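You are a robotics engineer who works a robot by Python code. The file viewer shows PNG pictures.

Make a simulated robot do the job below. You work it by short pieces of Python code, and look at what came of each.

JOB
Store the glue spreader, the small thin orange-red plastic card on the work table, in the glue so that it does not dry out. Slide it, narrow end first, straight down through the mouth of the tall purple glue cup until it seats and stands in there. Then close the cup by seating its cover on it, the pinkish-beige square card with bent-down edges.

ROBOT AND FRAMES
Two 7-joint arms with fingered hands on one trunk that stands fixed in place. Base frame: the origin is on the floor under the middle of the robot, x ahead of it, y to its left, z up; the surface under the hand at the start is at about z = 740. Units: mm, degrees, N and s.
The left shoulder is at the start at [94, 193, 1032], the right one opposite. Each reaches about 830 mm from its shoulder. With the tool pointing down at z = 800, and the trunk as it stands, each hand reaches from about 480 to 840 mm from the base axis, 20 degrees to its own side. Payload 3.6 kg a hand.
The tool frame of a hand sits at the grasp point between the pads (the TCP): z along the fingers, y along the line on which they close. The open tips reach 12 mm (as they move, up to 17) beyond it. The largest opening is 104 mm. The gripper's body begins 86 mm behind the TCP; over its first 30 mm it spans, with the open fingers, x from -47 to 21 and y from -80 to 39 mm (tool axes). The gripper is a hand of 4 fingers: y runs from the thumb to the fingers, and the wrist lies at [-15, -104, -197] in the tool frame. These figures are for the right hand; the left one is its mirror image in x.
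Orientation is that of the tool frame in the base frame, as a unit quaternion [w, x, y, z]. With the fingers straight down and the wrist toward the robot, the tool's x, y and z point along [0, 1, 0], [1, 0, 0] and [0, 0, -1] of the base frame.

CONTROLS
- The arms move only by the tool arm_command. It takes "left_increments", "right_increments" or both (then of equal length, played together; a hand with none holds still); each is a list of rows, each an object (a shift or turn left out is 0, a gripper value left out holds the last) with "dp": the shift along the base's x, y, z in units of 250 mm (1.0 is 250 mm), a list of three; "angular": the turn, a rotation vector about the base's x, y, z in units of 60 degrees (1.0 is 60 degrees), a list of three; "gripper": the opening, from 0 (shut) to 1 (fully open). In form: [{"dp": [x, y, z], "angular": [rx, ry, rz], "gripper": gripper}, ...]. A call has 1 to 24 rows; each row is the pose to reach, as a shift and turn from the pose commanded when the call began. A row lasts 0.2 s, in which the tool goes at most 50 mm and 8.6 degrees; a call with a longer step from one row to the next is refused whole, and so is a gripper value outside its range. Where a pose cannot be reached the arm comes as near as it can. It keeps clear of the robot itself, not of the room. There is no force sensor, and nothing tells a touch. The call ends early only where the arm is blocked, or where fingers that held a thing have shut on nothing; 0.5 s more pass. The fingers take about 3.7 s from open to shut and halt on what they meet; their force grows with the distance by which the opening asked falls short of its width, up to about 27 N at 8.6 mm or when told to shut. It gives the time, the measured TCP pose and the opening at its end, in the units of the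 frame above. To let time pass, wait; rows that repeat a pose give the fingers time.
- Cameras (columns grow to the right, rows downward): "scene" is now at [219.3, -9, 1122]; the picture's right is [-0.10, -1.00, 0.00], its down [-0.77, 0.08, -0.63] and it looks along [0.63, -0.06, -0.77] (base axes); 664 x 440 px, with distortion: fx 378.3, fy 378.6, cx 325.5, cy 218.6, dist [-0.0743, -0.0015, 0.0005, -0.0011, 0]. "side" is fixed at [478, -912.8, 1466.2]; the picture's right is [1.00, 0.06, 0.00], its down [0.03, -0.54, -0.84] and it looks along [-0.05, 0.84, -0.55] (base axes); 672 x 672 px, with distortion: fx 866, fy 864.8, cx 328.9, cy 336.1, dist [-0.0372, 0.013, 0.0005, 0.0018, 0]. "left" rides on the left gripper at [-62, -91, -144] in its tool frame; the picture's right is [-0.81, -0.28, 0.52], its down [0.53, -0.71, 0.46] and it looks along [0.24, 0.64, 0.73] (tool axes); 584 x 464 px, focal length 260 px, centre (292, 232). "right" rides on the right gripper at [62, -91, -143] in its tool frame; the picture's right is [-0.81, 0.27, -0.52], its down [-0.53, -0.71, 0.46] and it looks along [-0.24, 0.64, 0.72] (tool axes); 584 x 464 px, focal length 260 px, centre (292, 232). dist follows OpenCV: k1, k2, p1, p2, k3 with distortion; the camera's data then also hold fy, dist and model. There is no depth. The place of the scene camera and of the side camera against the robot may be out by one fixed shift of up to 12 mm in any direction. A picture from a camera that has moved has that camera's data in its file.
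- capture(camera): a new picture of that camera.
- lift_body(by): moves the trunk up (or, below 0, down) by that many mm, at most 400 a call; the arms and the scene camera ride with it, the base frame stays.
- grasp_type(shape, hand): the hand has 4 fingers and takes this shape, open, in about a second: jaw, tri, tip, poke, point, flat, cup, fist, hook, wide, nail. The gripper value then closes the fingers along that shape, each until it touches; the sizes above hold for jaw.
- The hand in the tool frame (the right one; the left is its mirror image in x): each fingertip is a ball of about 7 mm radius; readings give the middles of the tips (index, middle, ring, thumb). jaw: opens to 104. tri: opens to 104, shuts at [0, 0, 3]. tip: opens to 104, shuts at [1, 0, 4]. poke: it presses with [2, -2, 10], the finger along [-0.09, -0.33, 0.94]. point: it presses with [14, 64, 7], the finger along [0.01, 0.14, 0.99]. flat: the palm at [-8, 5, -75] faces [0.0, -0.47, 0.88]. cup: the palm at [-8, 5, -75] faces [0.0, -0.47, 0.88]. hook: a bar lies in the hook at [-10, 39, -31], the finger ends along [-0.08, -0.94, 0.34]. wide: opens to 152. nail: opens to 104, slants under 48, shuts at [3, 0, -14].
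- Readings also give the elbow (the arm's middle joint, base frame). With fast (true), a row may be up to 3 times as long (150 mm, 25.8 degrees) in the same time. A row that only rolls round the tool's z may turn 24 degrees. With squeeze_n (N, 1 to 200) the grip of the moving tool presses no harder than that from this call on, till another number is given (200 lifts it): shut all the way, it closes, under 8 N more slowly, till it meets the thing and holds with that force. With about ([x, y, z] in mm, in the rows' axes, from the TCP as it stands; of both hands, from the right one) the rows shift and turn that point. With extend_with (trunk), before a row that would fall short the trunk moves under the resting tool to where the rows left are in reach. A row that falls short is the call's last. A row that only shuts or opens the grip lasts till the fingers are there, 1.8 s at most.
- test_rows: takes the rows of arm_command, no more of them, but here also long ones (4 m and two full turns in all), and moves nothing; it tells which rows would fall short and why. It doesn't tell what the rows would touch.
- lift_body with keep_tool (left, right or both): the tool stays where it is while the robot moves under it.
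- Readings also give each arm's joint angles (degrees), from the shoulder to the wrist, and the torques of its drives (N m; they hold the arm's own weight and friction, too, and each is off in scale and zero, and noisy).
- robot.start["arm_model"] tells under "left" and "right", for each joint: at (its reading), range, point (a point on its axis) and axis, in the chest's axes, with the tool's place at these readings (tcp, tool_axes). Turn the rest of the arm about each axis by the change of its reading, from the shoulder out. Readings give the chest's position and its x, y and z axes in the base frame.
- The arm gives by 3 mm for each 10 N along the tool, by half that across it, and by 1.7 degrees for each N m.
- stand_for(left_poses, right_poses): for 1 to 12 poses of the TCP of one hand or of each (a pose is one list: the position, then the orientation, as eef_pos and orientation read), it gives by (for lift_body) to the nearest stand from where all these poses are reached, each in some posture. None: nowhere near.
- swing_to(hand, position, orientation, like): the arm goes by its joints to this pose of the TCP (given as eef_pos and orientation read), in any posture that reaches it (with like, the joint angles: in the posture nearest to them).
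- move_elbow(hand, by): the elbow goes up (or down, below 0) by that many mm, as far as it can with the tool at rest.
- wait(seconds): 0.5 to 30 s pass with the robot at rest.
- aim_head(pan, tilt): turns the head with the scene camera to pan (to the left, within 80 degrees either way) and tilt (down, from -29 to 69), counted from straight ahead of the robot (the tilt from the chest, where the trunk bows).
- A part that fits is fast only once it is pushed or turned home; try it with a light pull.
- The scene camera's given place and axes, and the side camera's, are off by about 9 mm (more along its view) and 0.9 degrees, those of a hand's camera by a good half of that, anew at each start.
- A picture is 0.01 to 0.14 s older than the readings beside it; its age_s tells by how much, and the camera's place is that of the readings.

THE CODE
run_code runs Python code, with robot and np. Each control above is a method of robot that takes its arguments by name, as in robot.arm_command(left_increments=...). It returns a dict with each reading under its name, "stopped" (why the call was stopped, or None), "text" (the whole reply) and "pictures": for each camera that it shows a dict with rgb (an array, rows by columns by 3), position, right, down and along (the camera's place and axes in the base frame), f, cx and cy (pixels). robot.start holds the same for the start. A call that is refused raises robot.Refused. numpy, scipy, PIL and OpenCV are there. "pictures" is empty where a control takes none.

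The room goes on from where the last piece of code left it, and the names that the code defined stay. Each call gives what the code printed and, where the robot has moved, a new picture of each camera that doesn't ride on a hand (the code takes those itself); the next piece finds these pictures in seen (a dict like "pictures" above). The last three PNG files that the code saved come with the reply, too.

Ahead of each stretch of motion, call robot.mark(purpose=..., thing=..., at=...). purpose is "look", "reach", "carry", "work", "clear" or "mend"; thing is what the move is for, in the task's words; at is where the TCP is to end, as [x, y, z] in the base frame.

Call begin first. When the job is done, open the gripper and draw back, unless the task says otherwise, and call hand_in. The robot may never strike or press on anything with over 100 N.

Request:
begin()

```text
The code runs in /workdir/runs/start0.
time: 0.0
left_eef_pos: [503.9, 287.9, 985.6]
left_orientation: [0.0, 0.708, 0.707, 0.0]
left_finger_gap: 103.6
left_shape: jaw
left_fingertips: [[-6.6, 58.2, 3.2], [11.7, 58.9, 4.3], [28.3, 60.1, 0.0], [-0.2, -59.0, 1.9]]
left_joint angles: [97.3, 55.6, -19.5, 118.1, 65.2, -111.1, 36.5]
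left_joint torques: [11.58, 4.63, 4.74, -0.05, -0.42, 0.62, -0.06]
left_elbow: [270.0, 444.7, 967.0]
right_eef_pos: [504.0, -207.4, 1011.4]
right_orientation: [0.0, 0.707, 0.707, 0.0]
right_finger_gap: 103.8
right_shape: jaw
right_fingertips: [[6.1, 58.2, 3.7], [-10.2, 59.2, 4.1], [-27.4, 58.9, 0.2], [0.2, -58.6, 2.4]]
right_joint angles: [115.8, 49.7, -39.1, 119.1, -111.1, 112.4, -128.1]
right_joint torques: [18.33, 2.56, 5.89, 0.12, -0.39, -0.43, 0.36]
right_elbow: [307.6, -418.9, 1013.9]
trunk travel left (down, up): [-260.0, 276.0]
chest position: [77.9, -0.5, 1043.5]
chest axes: [[0.8064, -0.0002, -0.5914], [0.0002, 1.0, 0.0], [0.5914, -0.0001, 0.8064]]
head pan, tilt: [-5.6, 50.6]
at 0 s; pictures: scene, side
```

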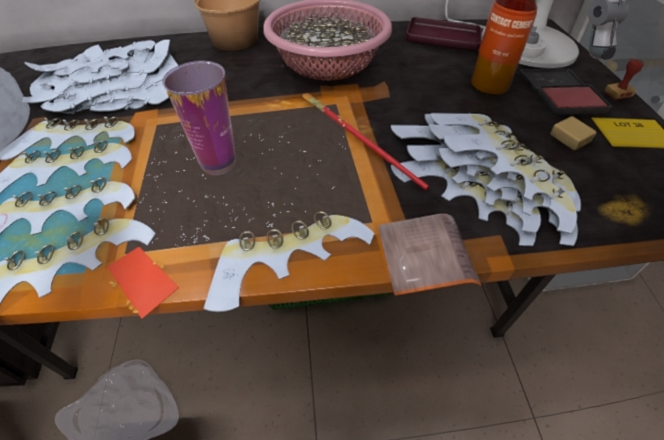

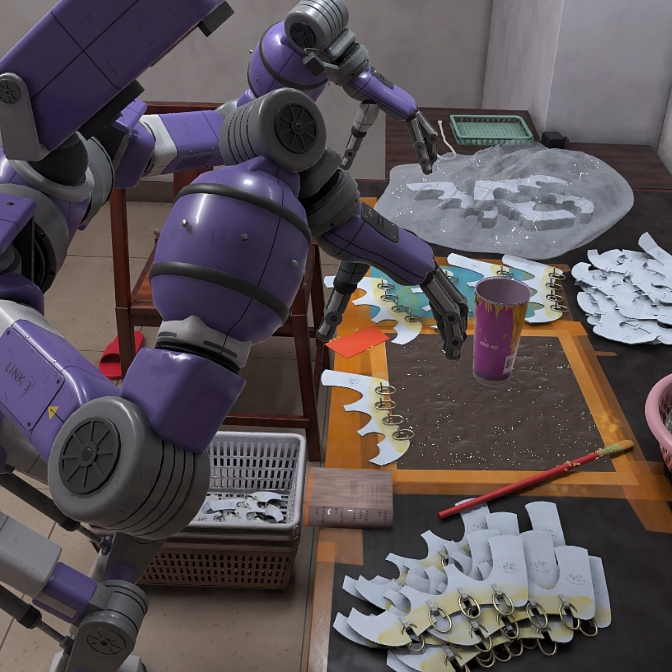

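```python
from PIL import Image
import cv2, json
print(robot.start.keys())
print(robot.start['arm_model'])
P={}
for c in ['scene','side','left','right']:
    r=robot.capture(camera=c)
    P[c]=r['pictures'][c]
    print(c,{k:v for k,v in P[c].items() if k!='rgb'})
def crop(p,box,s,name):
    im=Image.fromarray(p['rgb']).crop(box)
    im=im.resize((int(im.width*s),int(im.height*s)),Image.BICUBIC); im.save(name)
Image.fromarray(P['left']['rgb']).resize((1168,928),Image.BICUBIC).save('l.png')
Image.fromarray(P['right']['rgb']).resize((1168,928),Image.BICUBIC).save('r.png')
crop(P['scene'],(0,0,664,440),2,'s.png')
```

```text
dict_keys(['stopped', 'text', 'time', 'left_eef_pos', 'left_orientation', 'left_finger_gap', 'left_shape', 'left_fingertips', 'left_joint angles', 'left_joint torques', 'left_elbow', 'right_eef_pos', 'right_orientation', 'right_finger_gap', 'right_shape', 'right_fingertips', 'right_joint angles', 'right_joint torques', 'right_elbow', 'trunk travel left (down, up)', 'chest position', 'chest axes', 'head pan, tilt', 'pictures', 'arm_model'])
{'left': {'at': [97.3, 55.63, -19.48, 118.14, 65.2, -111.12, 36.54], 'range': [[-66.0, 170.0], [-23.0, 147.0], [-147.0, 147.0], [2.0, 144.0], [-164.0, 164.0], [-115.0, 115.0], [-172.0, 172.0]], 'point': [[20.0, 124.6, 0.0], [20.0, 192.6, 0.0], [72.4, 269.9, 6.7], [199.2, 444.7, 50.7], [203.8, 412.1, 141.6], [178.6, 303.4, 302.5], [231.2, 303.4, 286.6]], 'axis': [[0.0, -1.0, 0.0], [-0.127, 0.0, 0.9919], [-0.5599, -0.8255, -0.0717], [0.8142, -0.5322, -0.232], [0.1288, 0.5553, -0.8216], [-0.1723, -0.8034, -0.57], [-0.9574, 0.0004, 0.2888]], 'slides': [False, False, False, False, False, False, False], 'tcp': [379.4, 288.3, 205.0], 'tool_axes': [[0.0004, 1.0, -0.0001], [0.8068, -0.0003, 0.5908], [0.5908, -0.0003, -0.8068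]]}, 'right': {'at': [115.82, 49.68, -39.1, 119.13, -111.13, 112.41, -128.1], 'range': [[-66.0, 170.0], [-23.0, 147.0], [-147.0, 147.0], [2.0, 144.0], [-164.0, 164.0], [-115.0, 115.0], [-172.0, 172.0]], 'point': [[20.0, -124.6, 0.0], [20.0, -192.6, 0.0], [74.5, -264.0, 26.4], [204.5, -418.6, 114.4], [202.2, -365.2, 194.9], [162.9, -222.7, 323.4], [215.5, -222.7, 307.6]], 'axis': [[0.0, -1.0, 0.0], [0.4356, 0.0, -0.9001], [0.5824, -0.7625, 0.2818], [-0.8074, -0.5021, 0.3099], [-0.2007, 0.7275, 0.6561], [-0.2266, 0.6171, -0.7536], [0.9576, -0.0002, -0.288]], 'slides': [False, False, False, False, False, False, False], 'tcp': [363.7, -207.8, 226.1], 'tool_axes': [[0.0002, 1.0, 0.0], [0.8064, -0.0001, 0.5914], [0.5914, -0.0001, -0.8064]]}}
scene {'position': array([ 219.3,   -9. , 1122. ]), 'right': array([-0.0976, -0.9952,  0.    ]), 'down': array([-0.769 ,  0.0754, -0.6348]), 'along': array([ 0.6318, -0.062 , -0.7727]), 'f': 378.3, 'cx': 325.5, 'cy': 218.6, 'fy': 378.6, 'dist': array([-0.0743, -0.0015,  0.0005, -0.0011,  0.    ]), 'model': 'radial', 'age_s': 0.031}
side {'position': array([ 478. , -912.8, 1466.2]), 'right': array([0.9982, 0.0602, 0.    ]), 'down': array([ 0.0328, -0.544 , -0.8384]), 'along': array([-0.0505,  0.8369, -0.545 ]), 'f': 866.0, 'cx': 328.9, 'cy': 336.1, 'fy': 864.8, 'dist': array([-0.0372,  0.013 ,  0.0005,  0.0018,  0.    ]), 'model': 'radial', 'age_s': 0.12}
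left {'position': array([ 414.7,  226.2, 1129.8]), 'right': array([-0.2755, -0.8101, -0.5175]), 'down': array([-0.7131,  0.5332, -0.4551]), 'along': array([ 0.6447,  0.2437, -0.7246]), 'f': 259.9, 'cx': 292.0, 'cy': 232.0, 'age_s': 0.025}
right {'position': array([ 414.9, -146.8, 1155.3]), 'right': array([ 0.2747, -0.8102,  0.5179]), 'down': array([-0.7128, -0.533 , -0.4558]), 'along': array([ 0.6453, -0.2439, -0.7239]), 'f': 259.9, 'cx': 292.0, 'cy': 232.0, 'age_s': 0.033}
at 0 s; pictures: l.png, r.png, s.png
```

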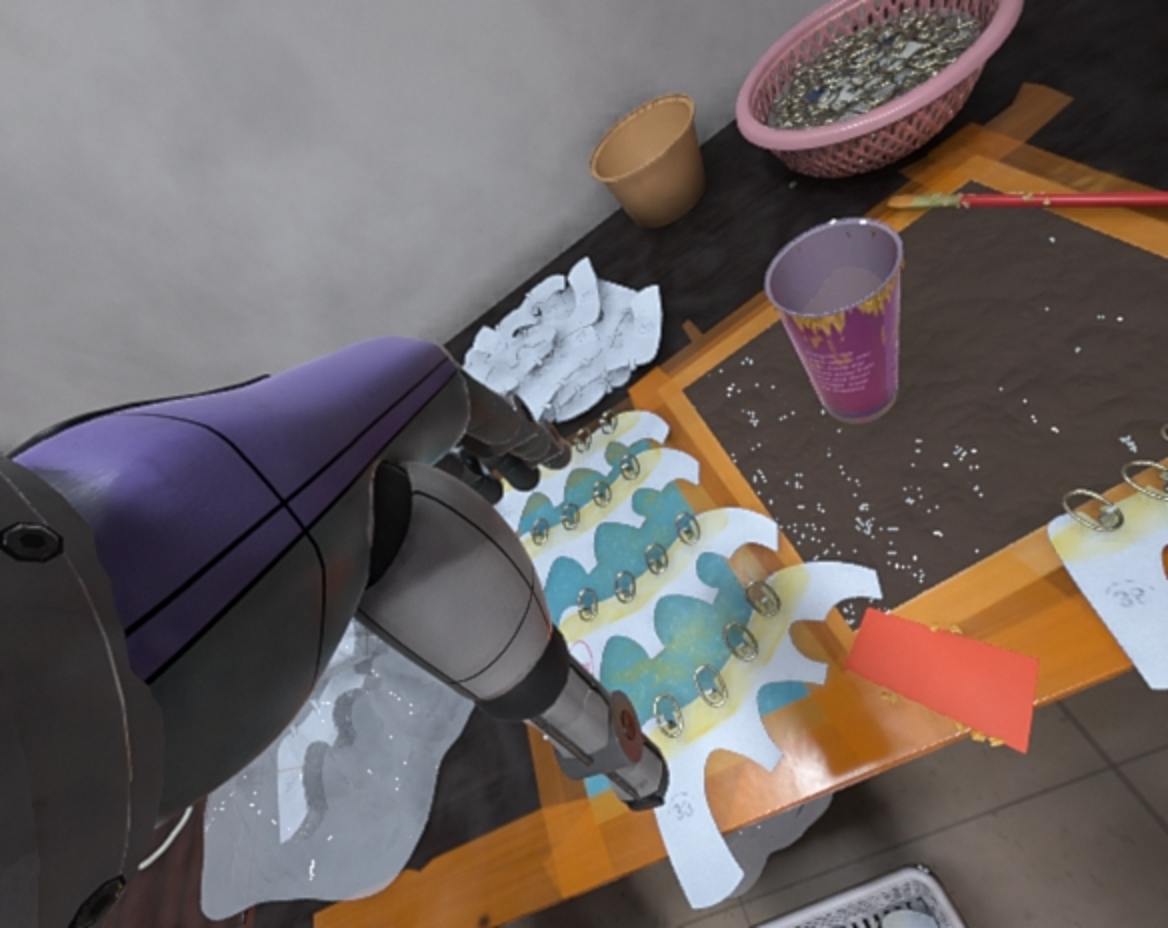

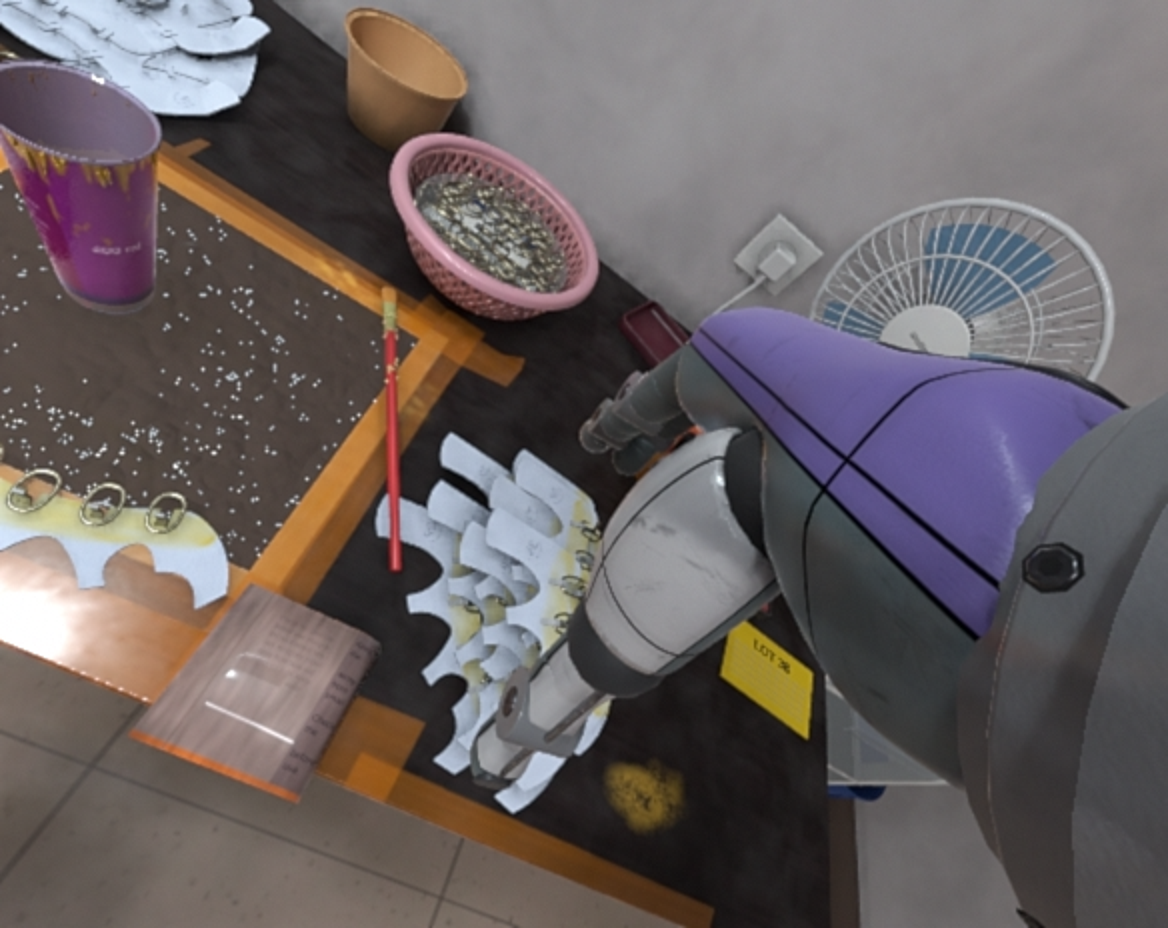

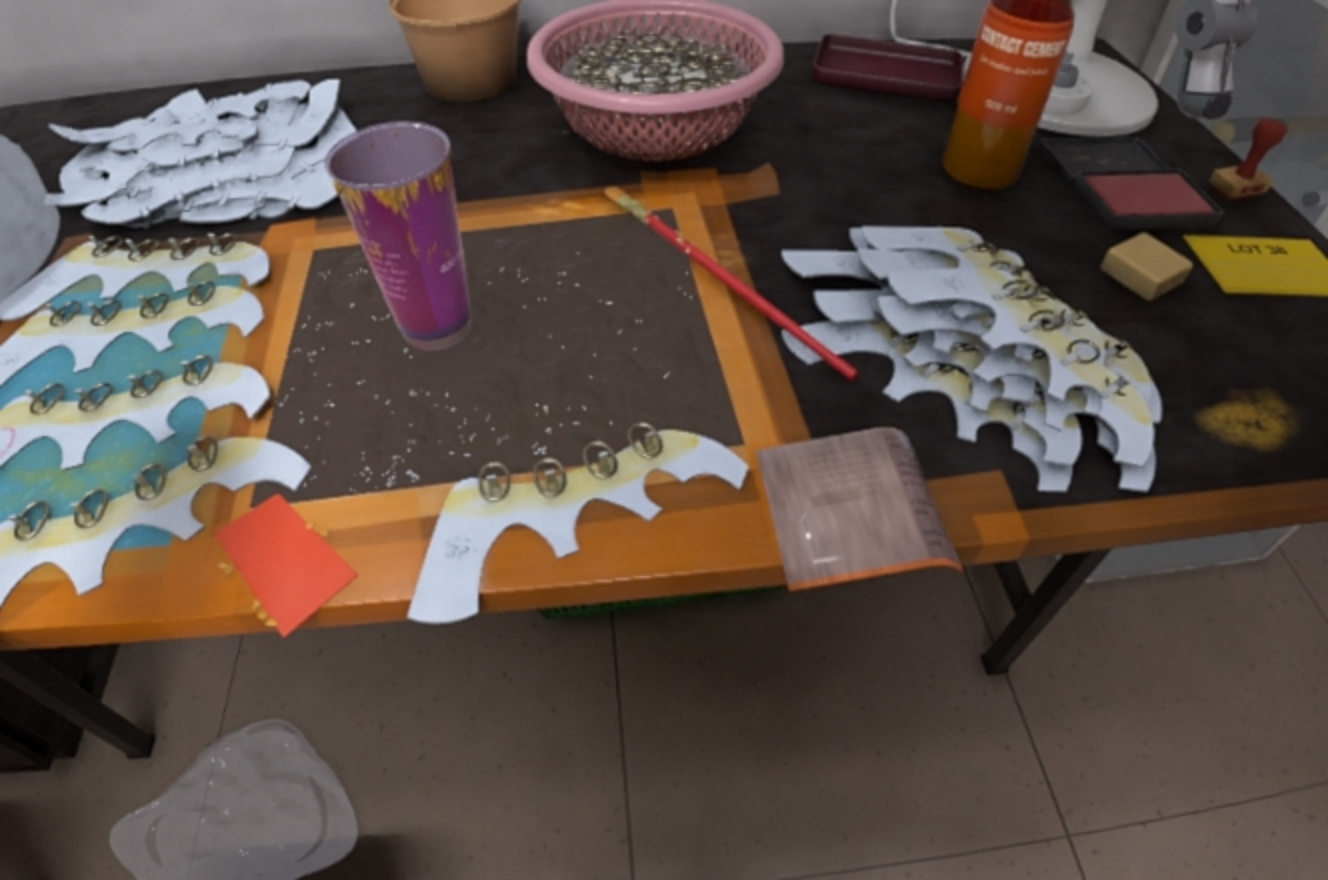

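```python
def avg(c,n=4):
    ps=[robot.capture(camera=c)['pictures'][c] for i in range(n)]
    p=dict(ps[0]); p['rgb']=np.mean([q['rgb'].astype(float) for q in ps],0).round().astype(np.uint8)
    return p
P={c:avg(c,6) for c in ['scene','side','left','right']}
from PIL import ImageDraw
def zoom(p,box,s,pts=None,grid=10):
    im=Image.fromarray(p['rgb']).crop(box)
    im=im.resize((int(im.width*s),int(im.height*s)),Image.BICUBIC)
    d=ImageDraw.Draw(im)
    for x in range((box[0]//grid+1)*grid,box[2],grid):
        X=(x-box[0]+.5)*s; d.line([(X,0),(X,6)],fill='yellow'); d.text((X-8,7),str(x),fill='yellow')
    for y in range((box[1]//grid+1)*grid,box[3],grid):
        Y=(y-box[1]+.5)*s; d.line([(0,Y),(6,Y)],fill='yellow'); d.text((8,Y-5),str(y),fill='yellow')
    if pts is not None:
        for u in pts:
            X=(u[0]-box[0]+.5)*s; Y=(u[1]-box[1]+.5)*s
            d.ellipse([X-2,Y-2,X+2,Y+2],outline='lime')
    return im
def tile(ims,name):
    W=sum(i.width for i in ims); H=max(i.height for i in ims)
    o=Image.new('RGB',(W,H)); x=0
    for i in ims: o.paste(i,(x,0)); x+=i.width
    o.save(name)
tile([zoom(P['scene'],(95,235,195,330),7),zoom(P['left'],(410,290,535,390),6)],'a.png')
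tile([zoom(P['scene'],(365,200,495,310),6),zoom(P['right'],(55,280,205,410),5)],'b.png')
tile([zoom(P['side'],(310,310,410,375),7),zoom(P['side'],(295,455,405,545),7)],'c.png')
```

```text
at 0 s; pictures: a.png, b.png, c.png
```

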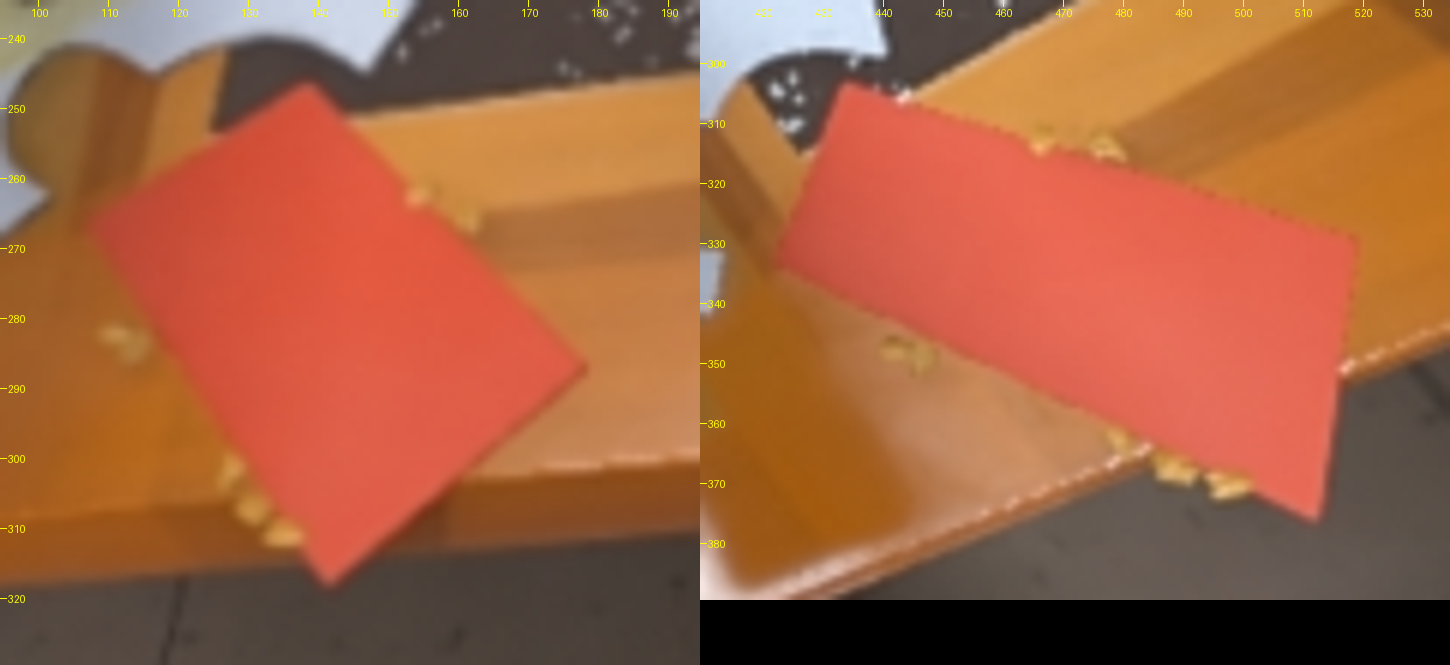

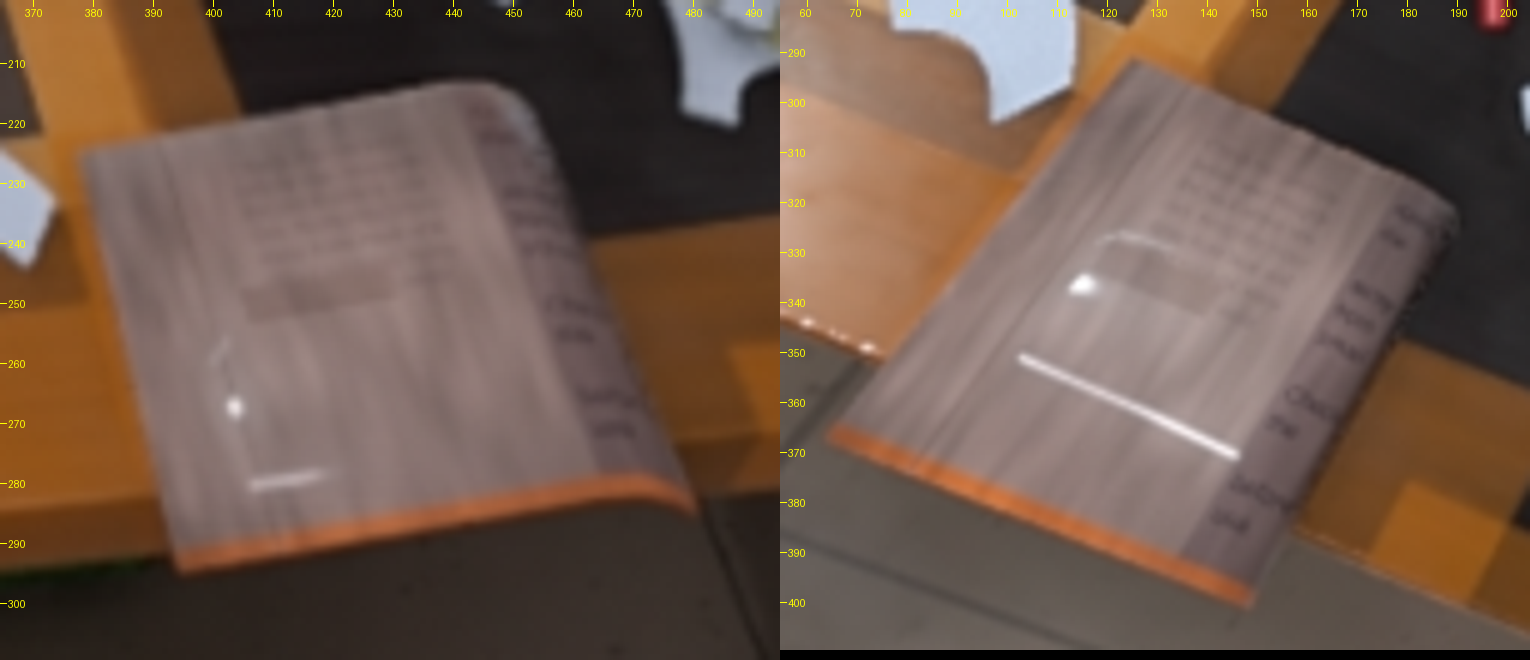

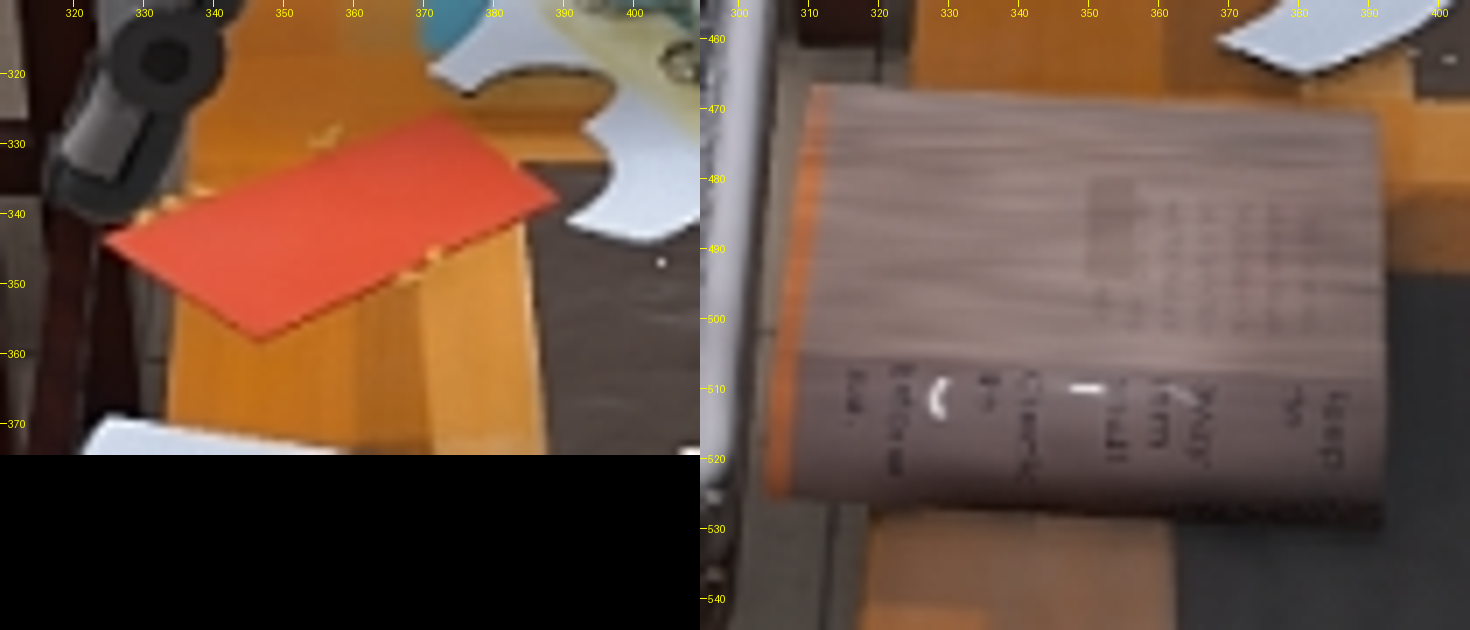

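```python
from scipy.spatial.transform import Rotation as Rot
from scipy.optimize import least_squares
np.set_printoptions(precision=2,suppress=True,linewidth=150)
def KD(p):
    K=np.array([[p['f'],0,p['cx']],[0,p.get('fy',p['f']),p['cy']],[0,0,1.]])
    return K,np.array(p.get('dist',np.zeros(5)),float)
def Rc(p):
    M=np.array([p['right'],p['down'],p['along']],float).T
    U,_,V=np.linalg.svd(M); return U@V
def ray(p,uv):
    K,D=KD(p); n=cv2.undistortPoints(np.array([[uv]],float),K,D)[0,0]
    d=Rc(p)@np.array([n[0],n[1],1]); return np.array(p['position'],float),d/np.linalg.norm(d)
def onz(p,uv,z):
    o,d=ray(p,uv); return o+d*(z-o[2])/d[2]
def proj(p,X):
    K,D=KD(p); X=np.atleast_2d(np.array(X,float)); c=(X-p['position'])@Rc(p)
    x=c[:,0]/c[:,2]; y=c[:,1]/c[:,2]; r2=x*x+y*y; k=1+D[0]*r2+D[1]*r2**2
    xd=x*k+2*D[2]*x*y+D[3]*(r2+2*x*x); yd=y*k+D[2]*(r2+2*y*y)+2*D[3]*x*y
    return np.c_[K[0,0]*xd+K[0,2],K[1,1]*yd+K[1,2]]
def tri(obs):
    A=np.zeros((3,3));b=np.zeros(3); R=[ray(p,uv) for p,uv in obs]
    for o,d in R:
        M=np.eye(3)-np.outer(d,d);A+=M;b+=M@o
    X=np.linalg.solve(A,b); return X,[round(np.linalg.norm(np.cross(X-o,d)),1) for o,d in R]
corr={
'spA':dict(scene=(138.6,245.8),left=(433.8,302.8),side=(389.4,338)),
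'spB':dict(scene=(106.6,266.3),left=(422,333.3),side=(372.2,325.2)),
'spC':dict(scene=(141.5,318.5),left=(512.6,376.5),side=(323.8,343.9)),
'spD':dict(scene=(178.4,287),left=(519,329.2),side=(346.6,358.5)),
'cvFL':dict(scene=(377.6,224.5),right=(125.2,290.8),side=(391.5,470.8)),
'cvNL':dict(scene=(394,295.2),right=(63.5,367.5),side=(310.4,466.6)),
'cvNR':dict(scene=(480.8,286),right=(148.8,401.2),side=(303.6,525.6)),
}
for k,v in corr.items():
    print(k,tri([(P[c],uv) for c,uv in v.items()]),[ (c,onz(P[c],uv,741)) for c,uv in v.items()])
tile([zoom(P['scene'],(155,52,245,182),6),zoom(P['left'],(375,100,460,220),6)],'a.png')
tile([zoom(P['side'],(465,268,540,395),7),zoom(P['right'],(0,22,90,165),6)],'b.png')
zoom(P['side'],(300,220,672,672),3,grid=20).save('c.png')
```

```text
spA (array([511.36, 203.74, 739.17]), [np.float64(4.8), np.float64(8.0), np.float64(7.7)]) [('scene', array([509.89, 197.54, 741.  ])), ('left', array([517.87, 207.96, 741.  ])), ('side', array([503.6 , 201.06, 741.  ]))]
spB (array([484.43, 237.86, 739.16]), [np.float64(4.8), np.float64(8.1), np.float64(7.8)]) [('scene', array([482.48, 231.15, 741.  ])), ('left', array([491.37, 241.71, 741.  ])), ('side', array([476.64, 236.22, 741.  ]))]
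spC (array([412.  , 181.42, 736.67]), [np.float64(5.0), np.float64(7.7), np.float64(8.1)]) [('scene', array([410.15, 173.94, 741.  ])), ('left', array([418.64, 185.73, 741.  ])), ('side', array([404.41, 178.67, 741.  ]))]
spD (array([448.17, 144.97, 737.06]), [np.float64(4.9), np.float64(7.8), np.float64(7.9)]) [('scene', array([446.28, 138.33, 741.  ])), ('left', array([454.35, 149.85, 741.  ])), ('side', array([440.59, 141.69, 741.  ]))]
cvFL (array([513.74, -99.62, 745.08]), [np.float64(5.4), np.float64(12.2), np.float64(8.0)]) [('scene', array([ 514.48, -105.46,  741.  ])), ('right', array([524.88, -91.26, 741.  ])), ('side', array([ 506.74, -100.88,  741.  ]))]
cvNL (array([413.75, -99.05, 743.81]), [np.float64(6.1), np.float64(12.9), np.float64(8.2)]) [('scene', array([ 412.6 , -105.31,  741.  ])), ('right', array([424.31, -91.11, 741.  ])), ('side', array([405.75, -99.22, 741.  ]))]
cvNR (array([ 413.83, -200.18,  743.41]), [np.float64(6.6), np.float64(13.1), np.float64(8.2)]) [('scene', array([ 413.33, -208.14,  741.  ])), ('right', array([ 424.39, -192.66,  741.  ])), ('side', array([ 405.79, -200.8 ,  741.  ]))]
at 0 s; pictures: a.png, b.png, c.png
```

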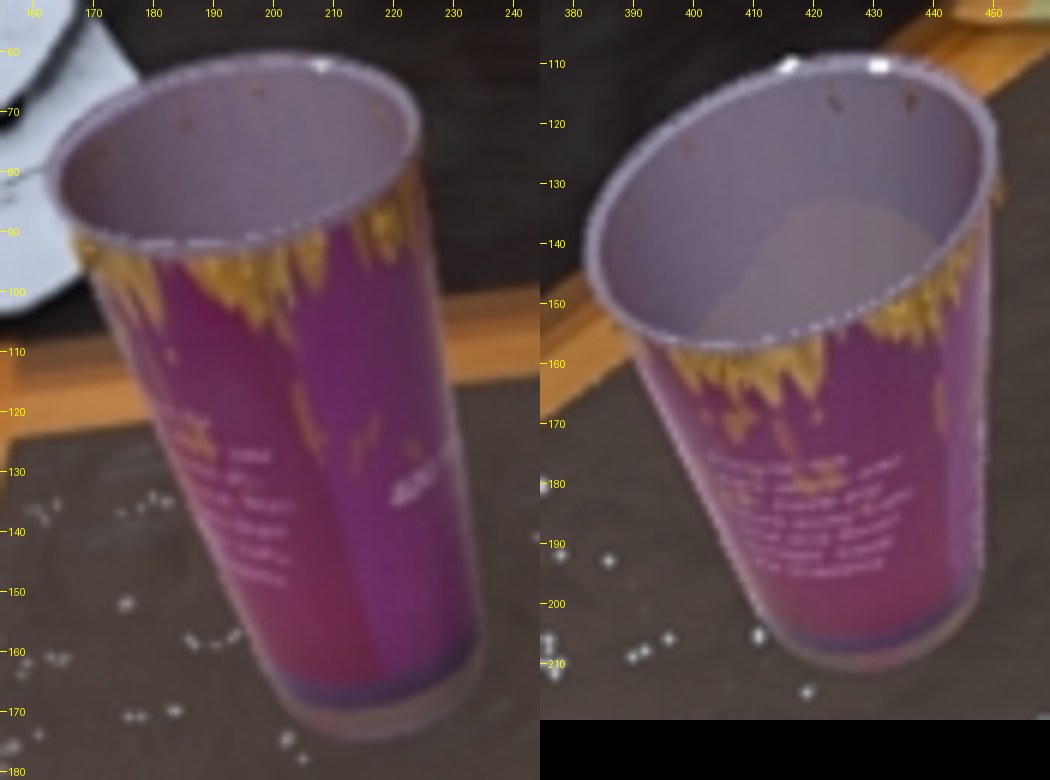

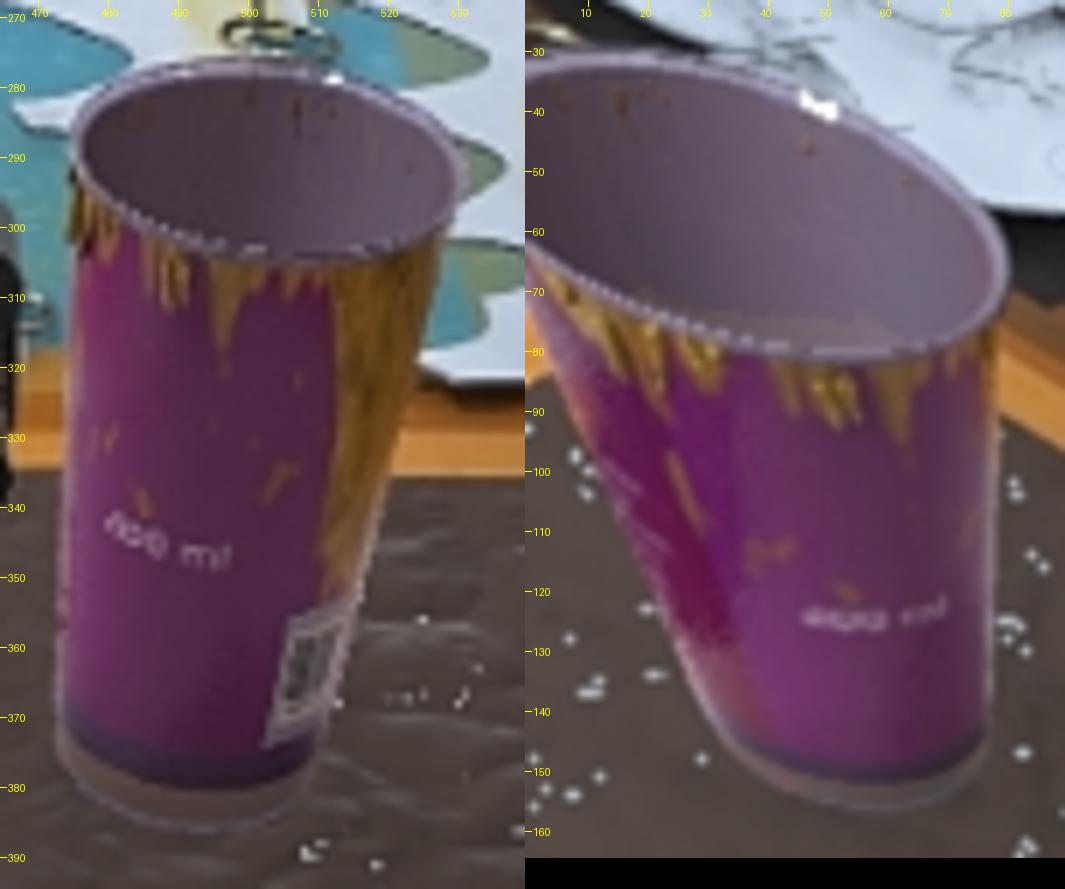

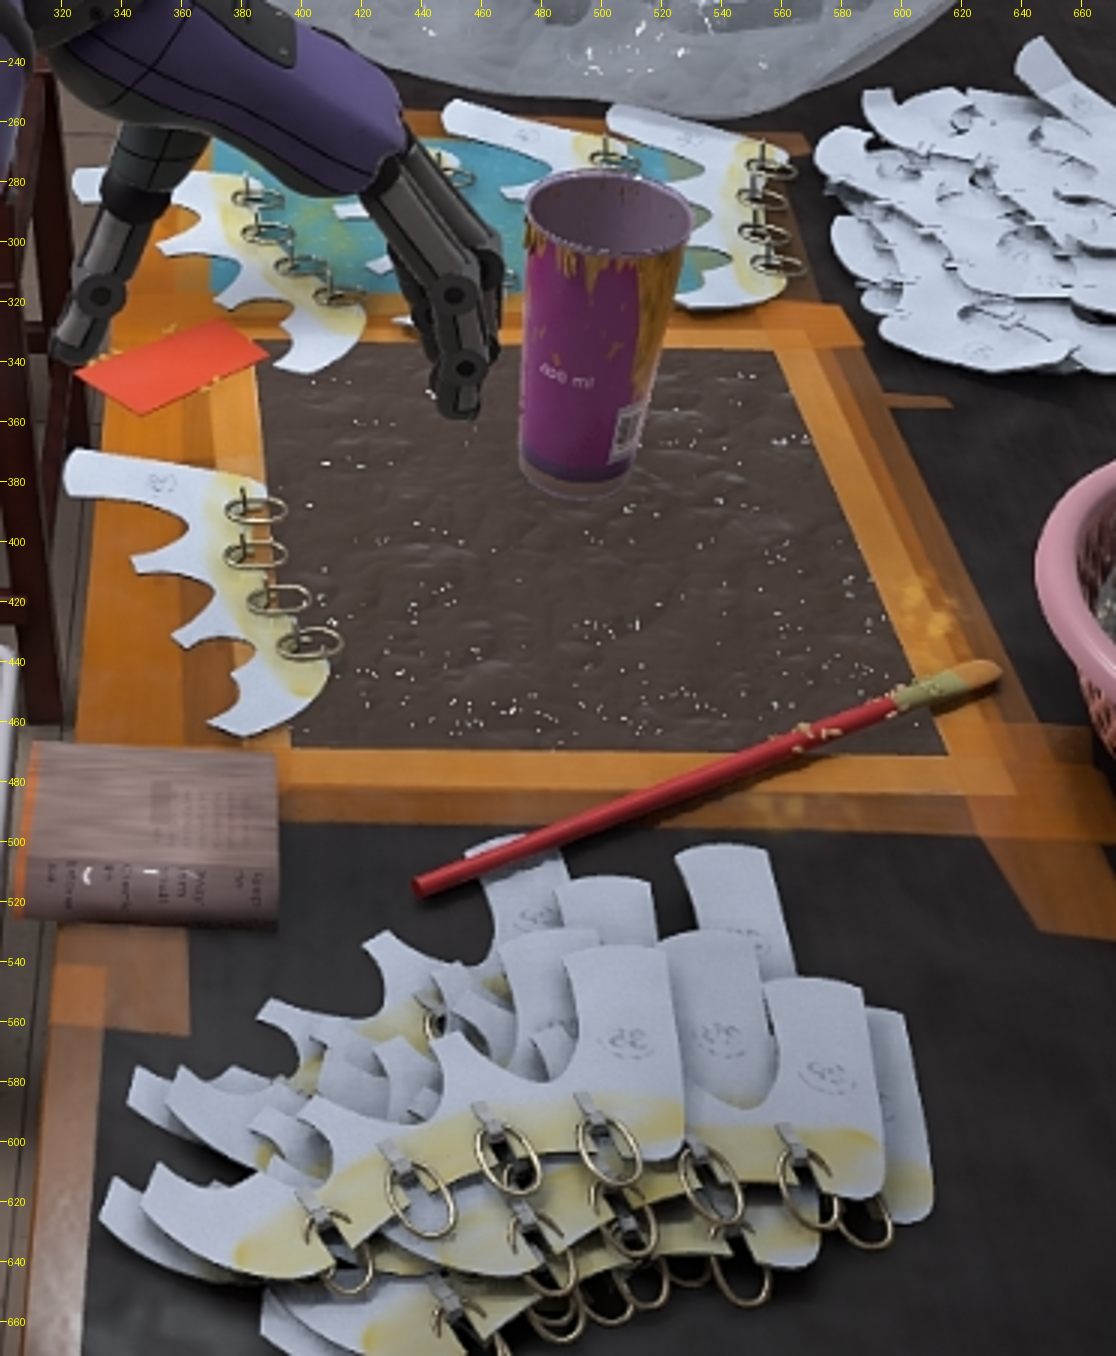

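```python
# rectify each view onto table plane
def rect(p,z=740,x0=380,x1=900,y0=-420,y1=420,s=1.5):
    xs=np.arange(x1,x0,-1/s); ys=np.arange(y1,y0,-1/s)
    YY,XX=np.meshgrid(ys,xs)
    uv=proj(p,np.c_[XX.ravel(),YY.ravel(),np.full(XX.size,z)]).reshape(XX.shape+(2,)).astype(np.float32)
    return cv2.remap(p['rgb'],uv[...,0],uv[...,1],cv2.INTER_CUBIC),uv
RR={c:rect(P[c]) for c in P}
Image.fromarray(np.vstack([RR['scene'][0],RR['side'][0]])).save('a.png')
Image.fromarray(np.vstack([RR['left'][0],RR['right'][0]])).save('b.png')
tile([zoom(P['side'],(305,240,485,375),5),zoom(P['side'],(325,80,450,190),5)],'c.png')
def Rq(q): return Rot.from_quat([q[1],q[2],q[3],q[0]]).as_matrix()
def qR(R):
    q=Rot.from_matrix(R).as_quat(); return [float(q[3]),float(q[0]),float(q[1]),float(q[2])]
def tips(r,h): return np.array(r[h+'_eef_pos'])+np.array(r[h+'_fingertips'])@Rq(r[h+'_orientation']).T
for h in ['left','right']:
    print(h,proj(P['side'],tips(robot.start,h)),proj(P[h],tips(robot.start,h)))
```

```text
left [[436.02 170.69]
 [435.92 166.67]
 [436.45 159.75]
 [355.7  166.28]] [[281.26 221.51]
 [264.54 233.24]
 [246.07 240.26]
 [324.23 376.07]]
right [[459.54 336.23]
 [461.69 345.88]
 [462.96 352.55]
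 [339.14 334.46]] [[301.88 221.53]
 [317.33 231.4 ]
 [335.84 240.33]
 [257.83 374.87]]
at 0 s; pictures: a.png, b.png, c.png
```

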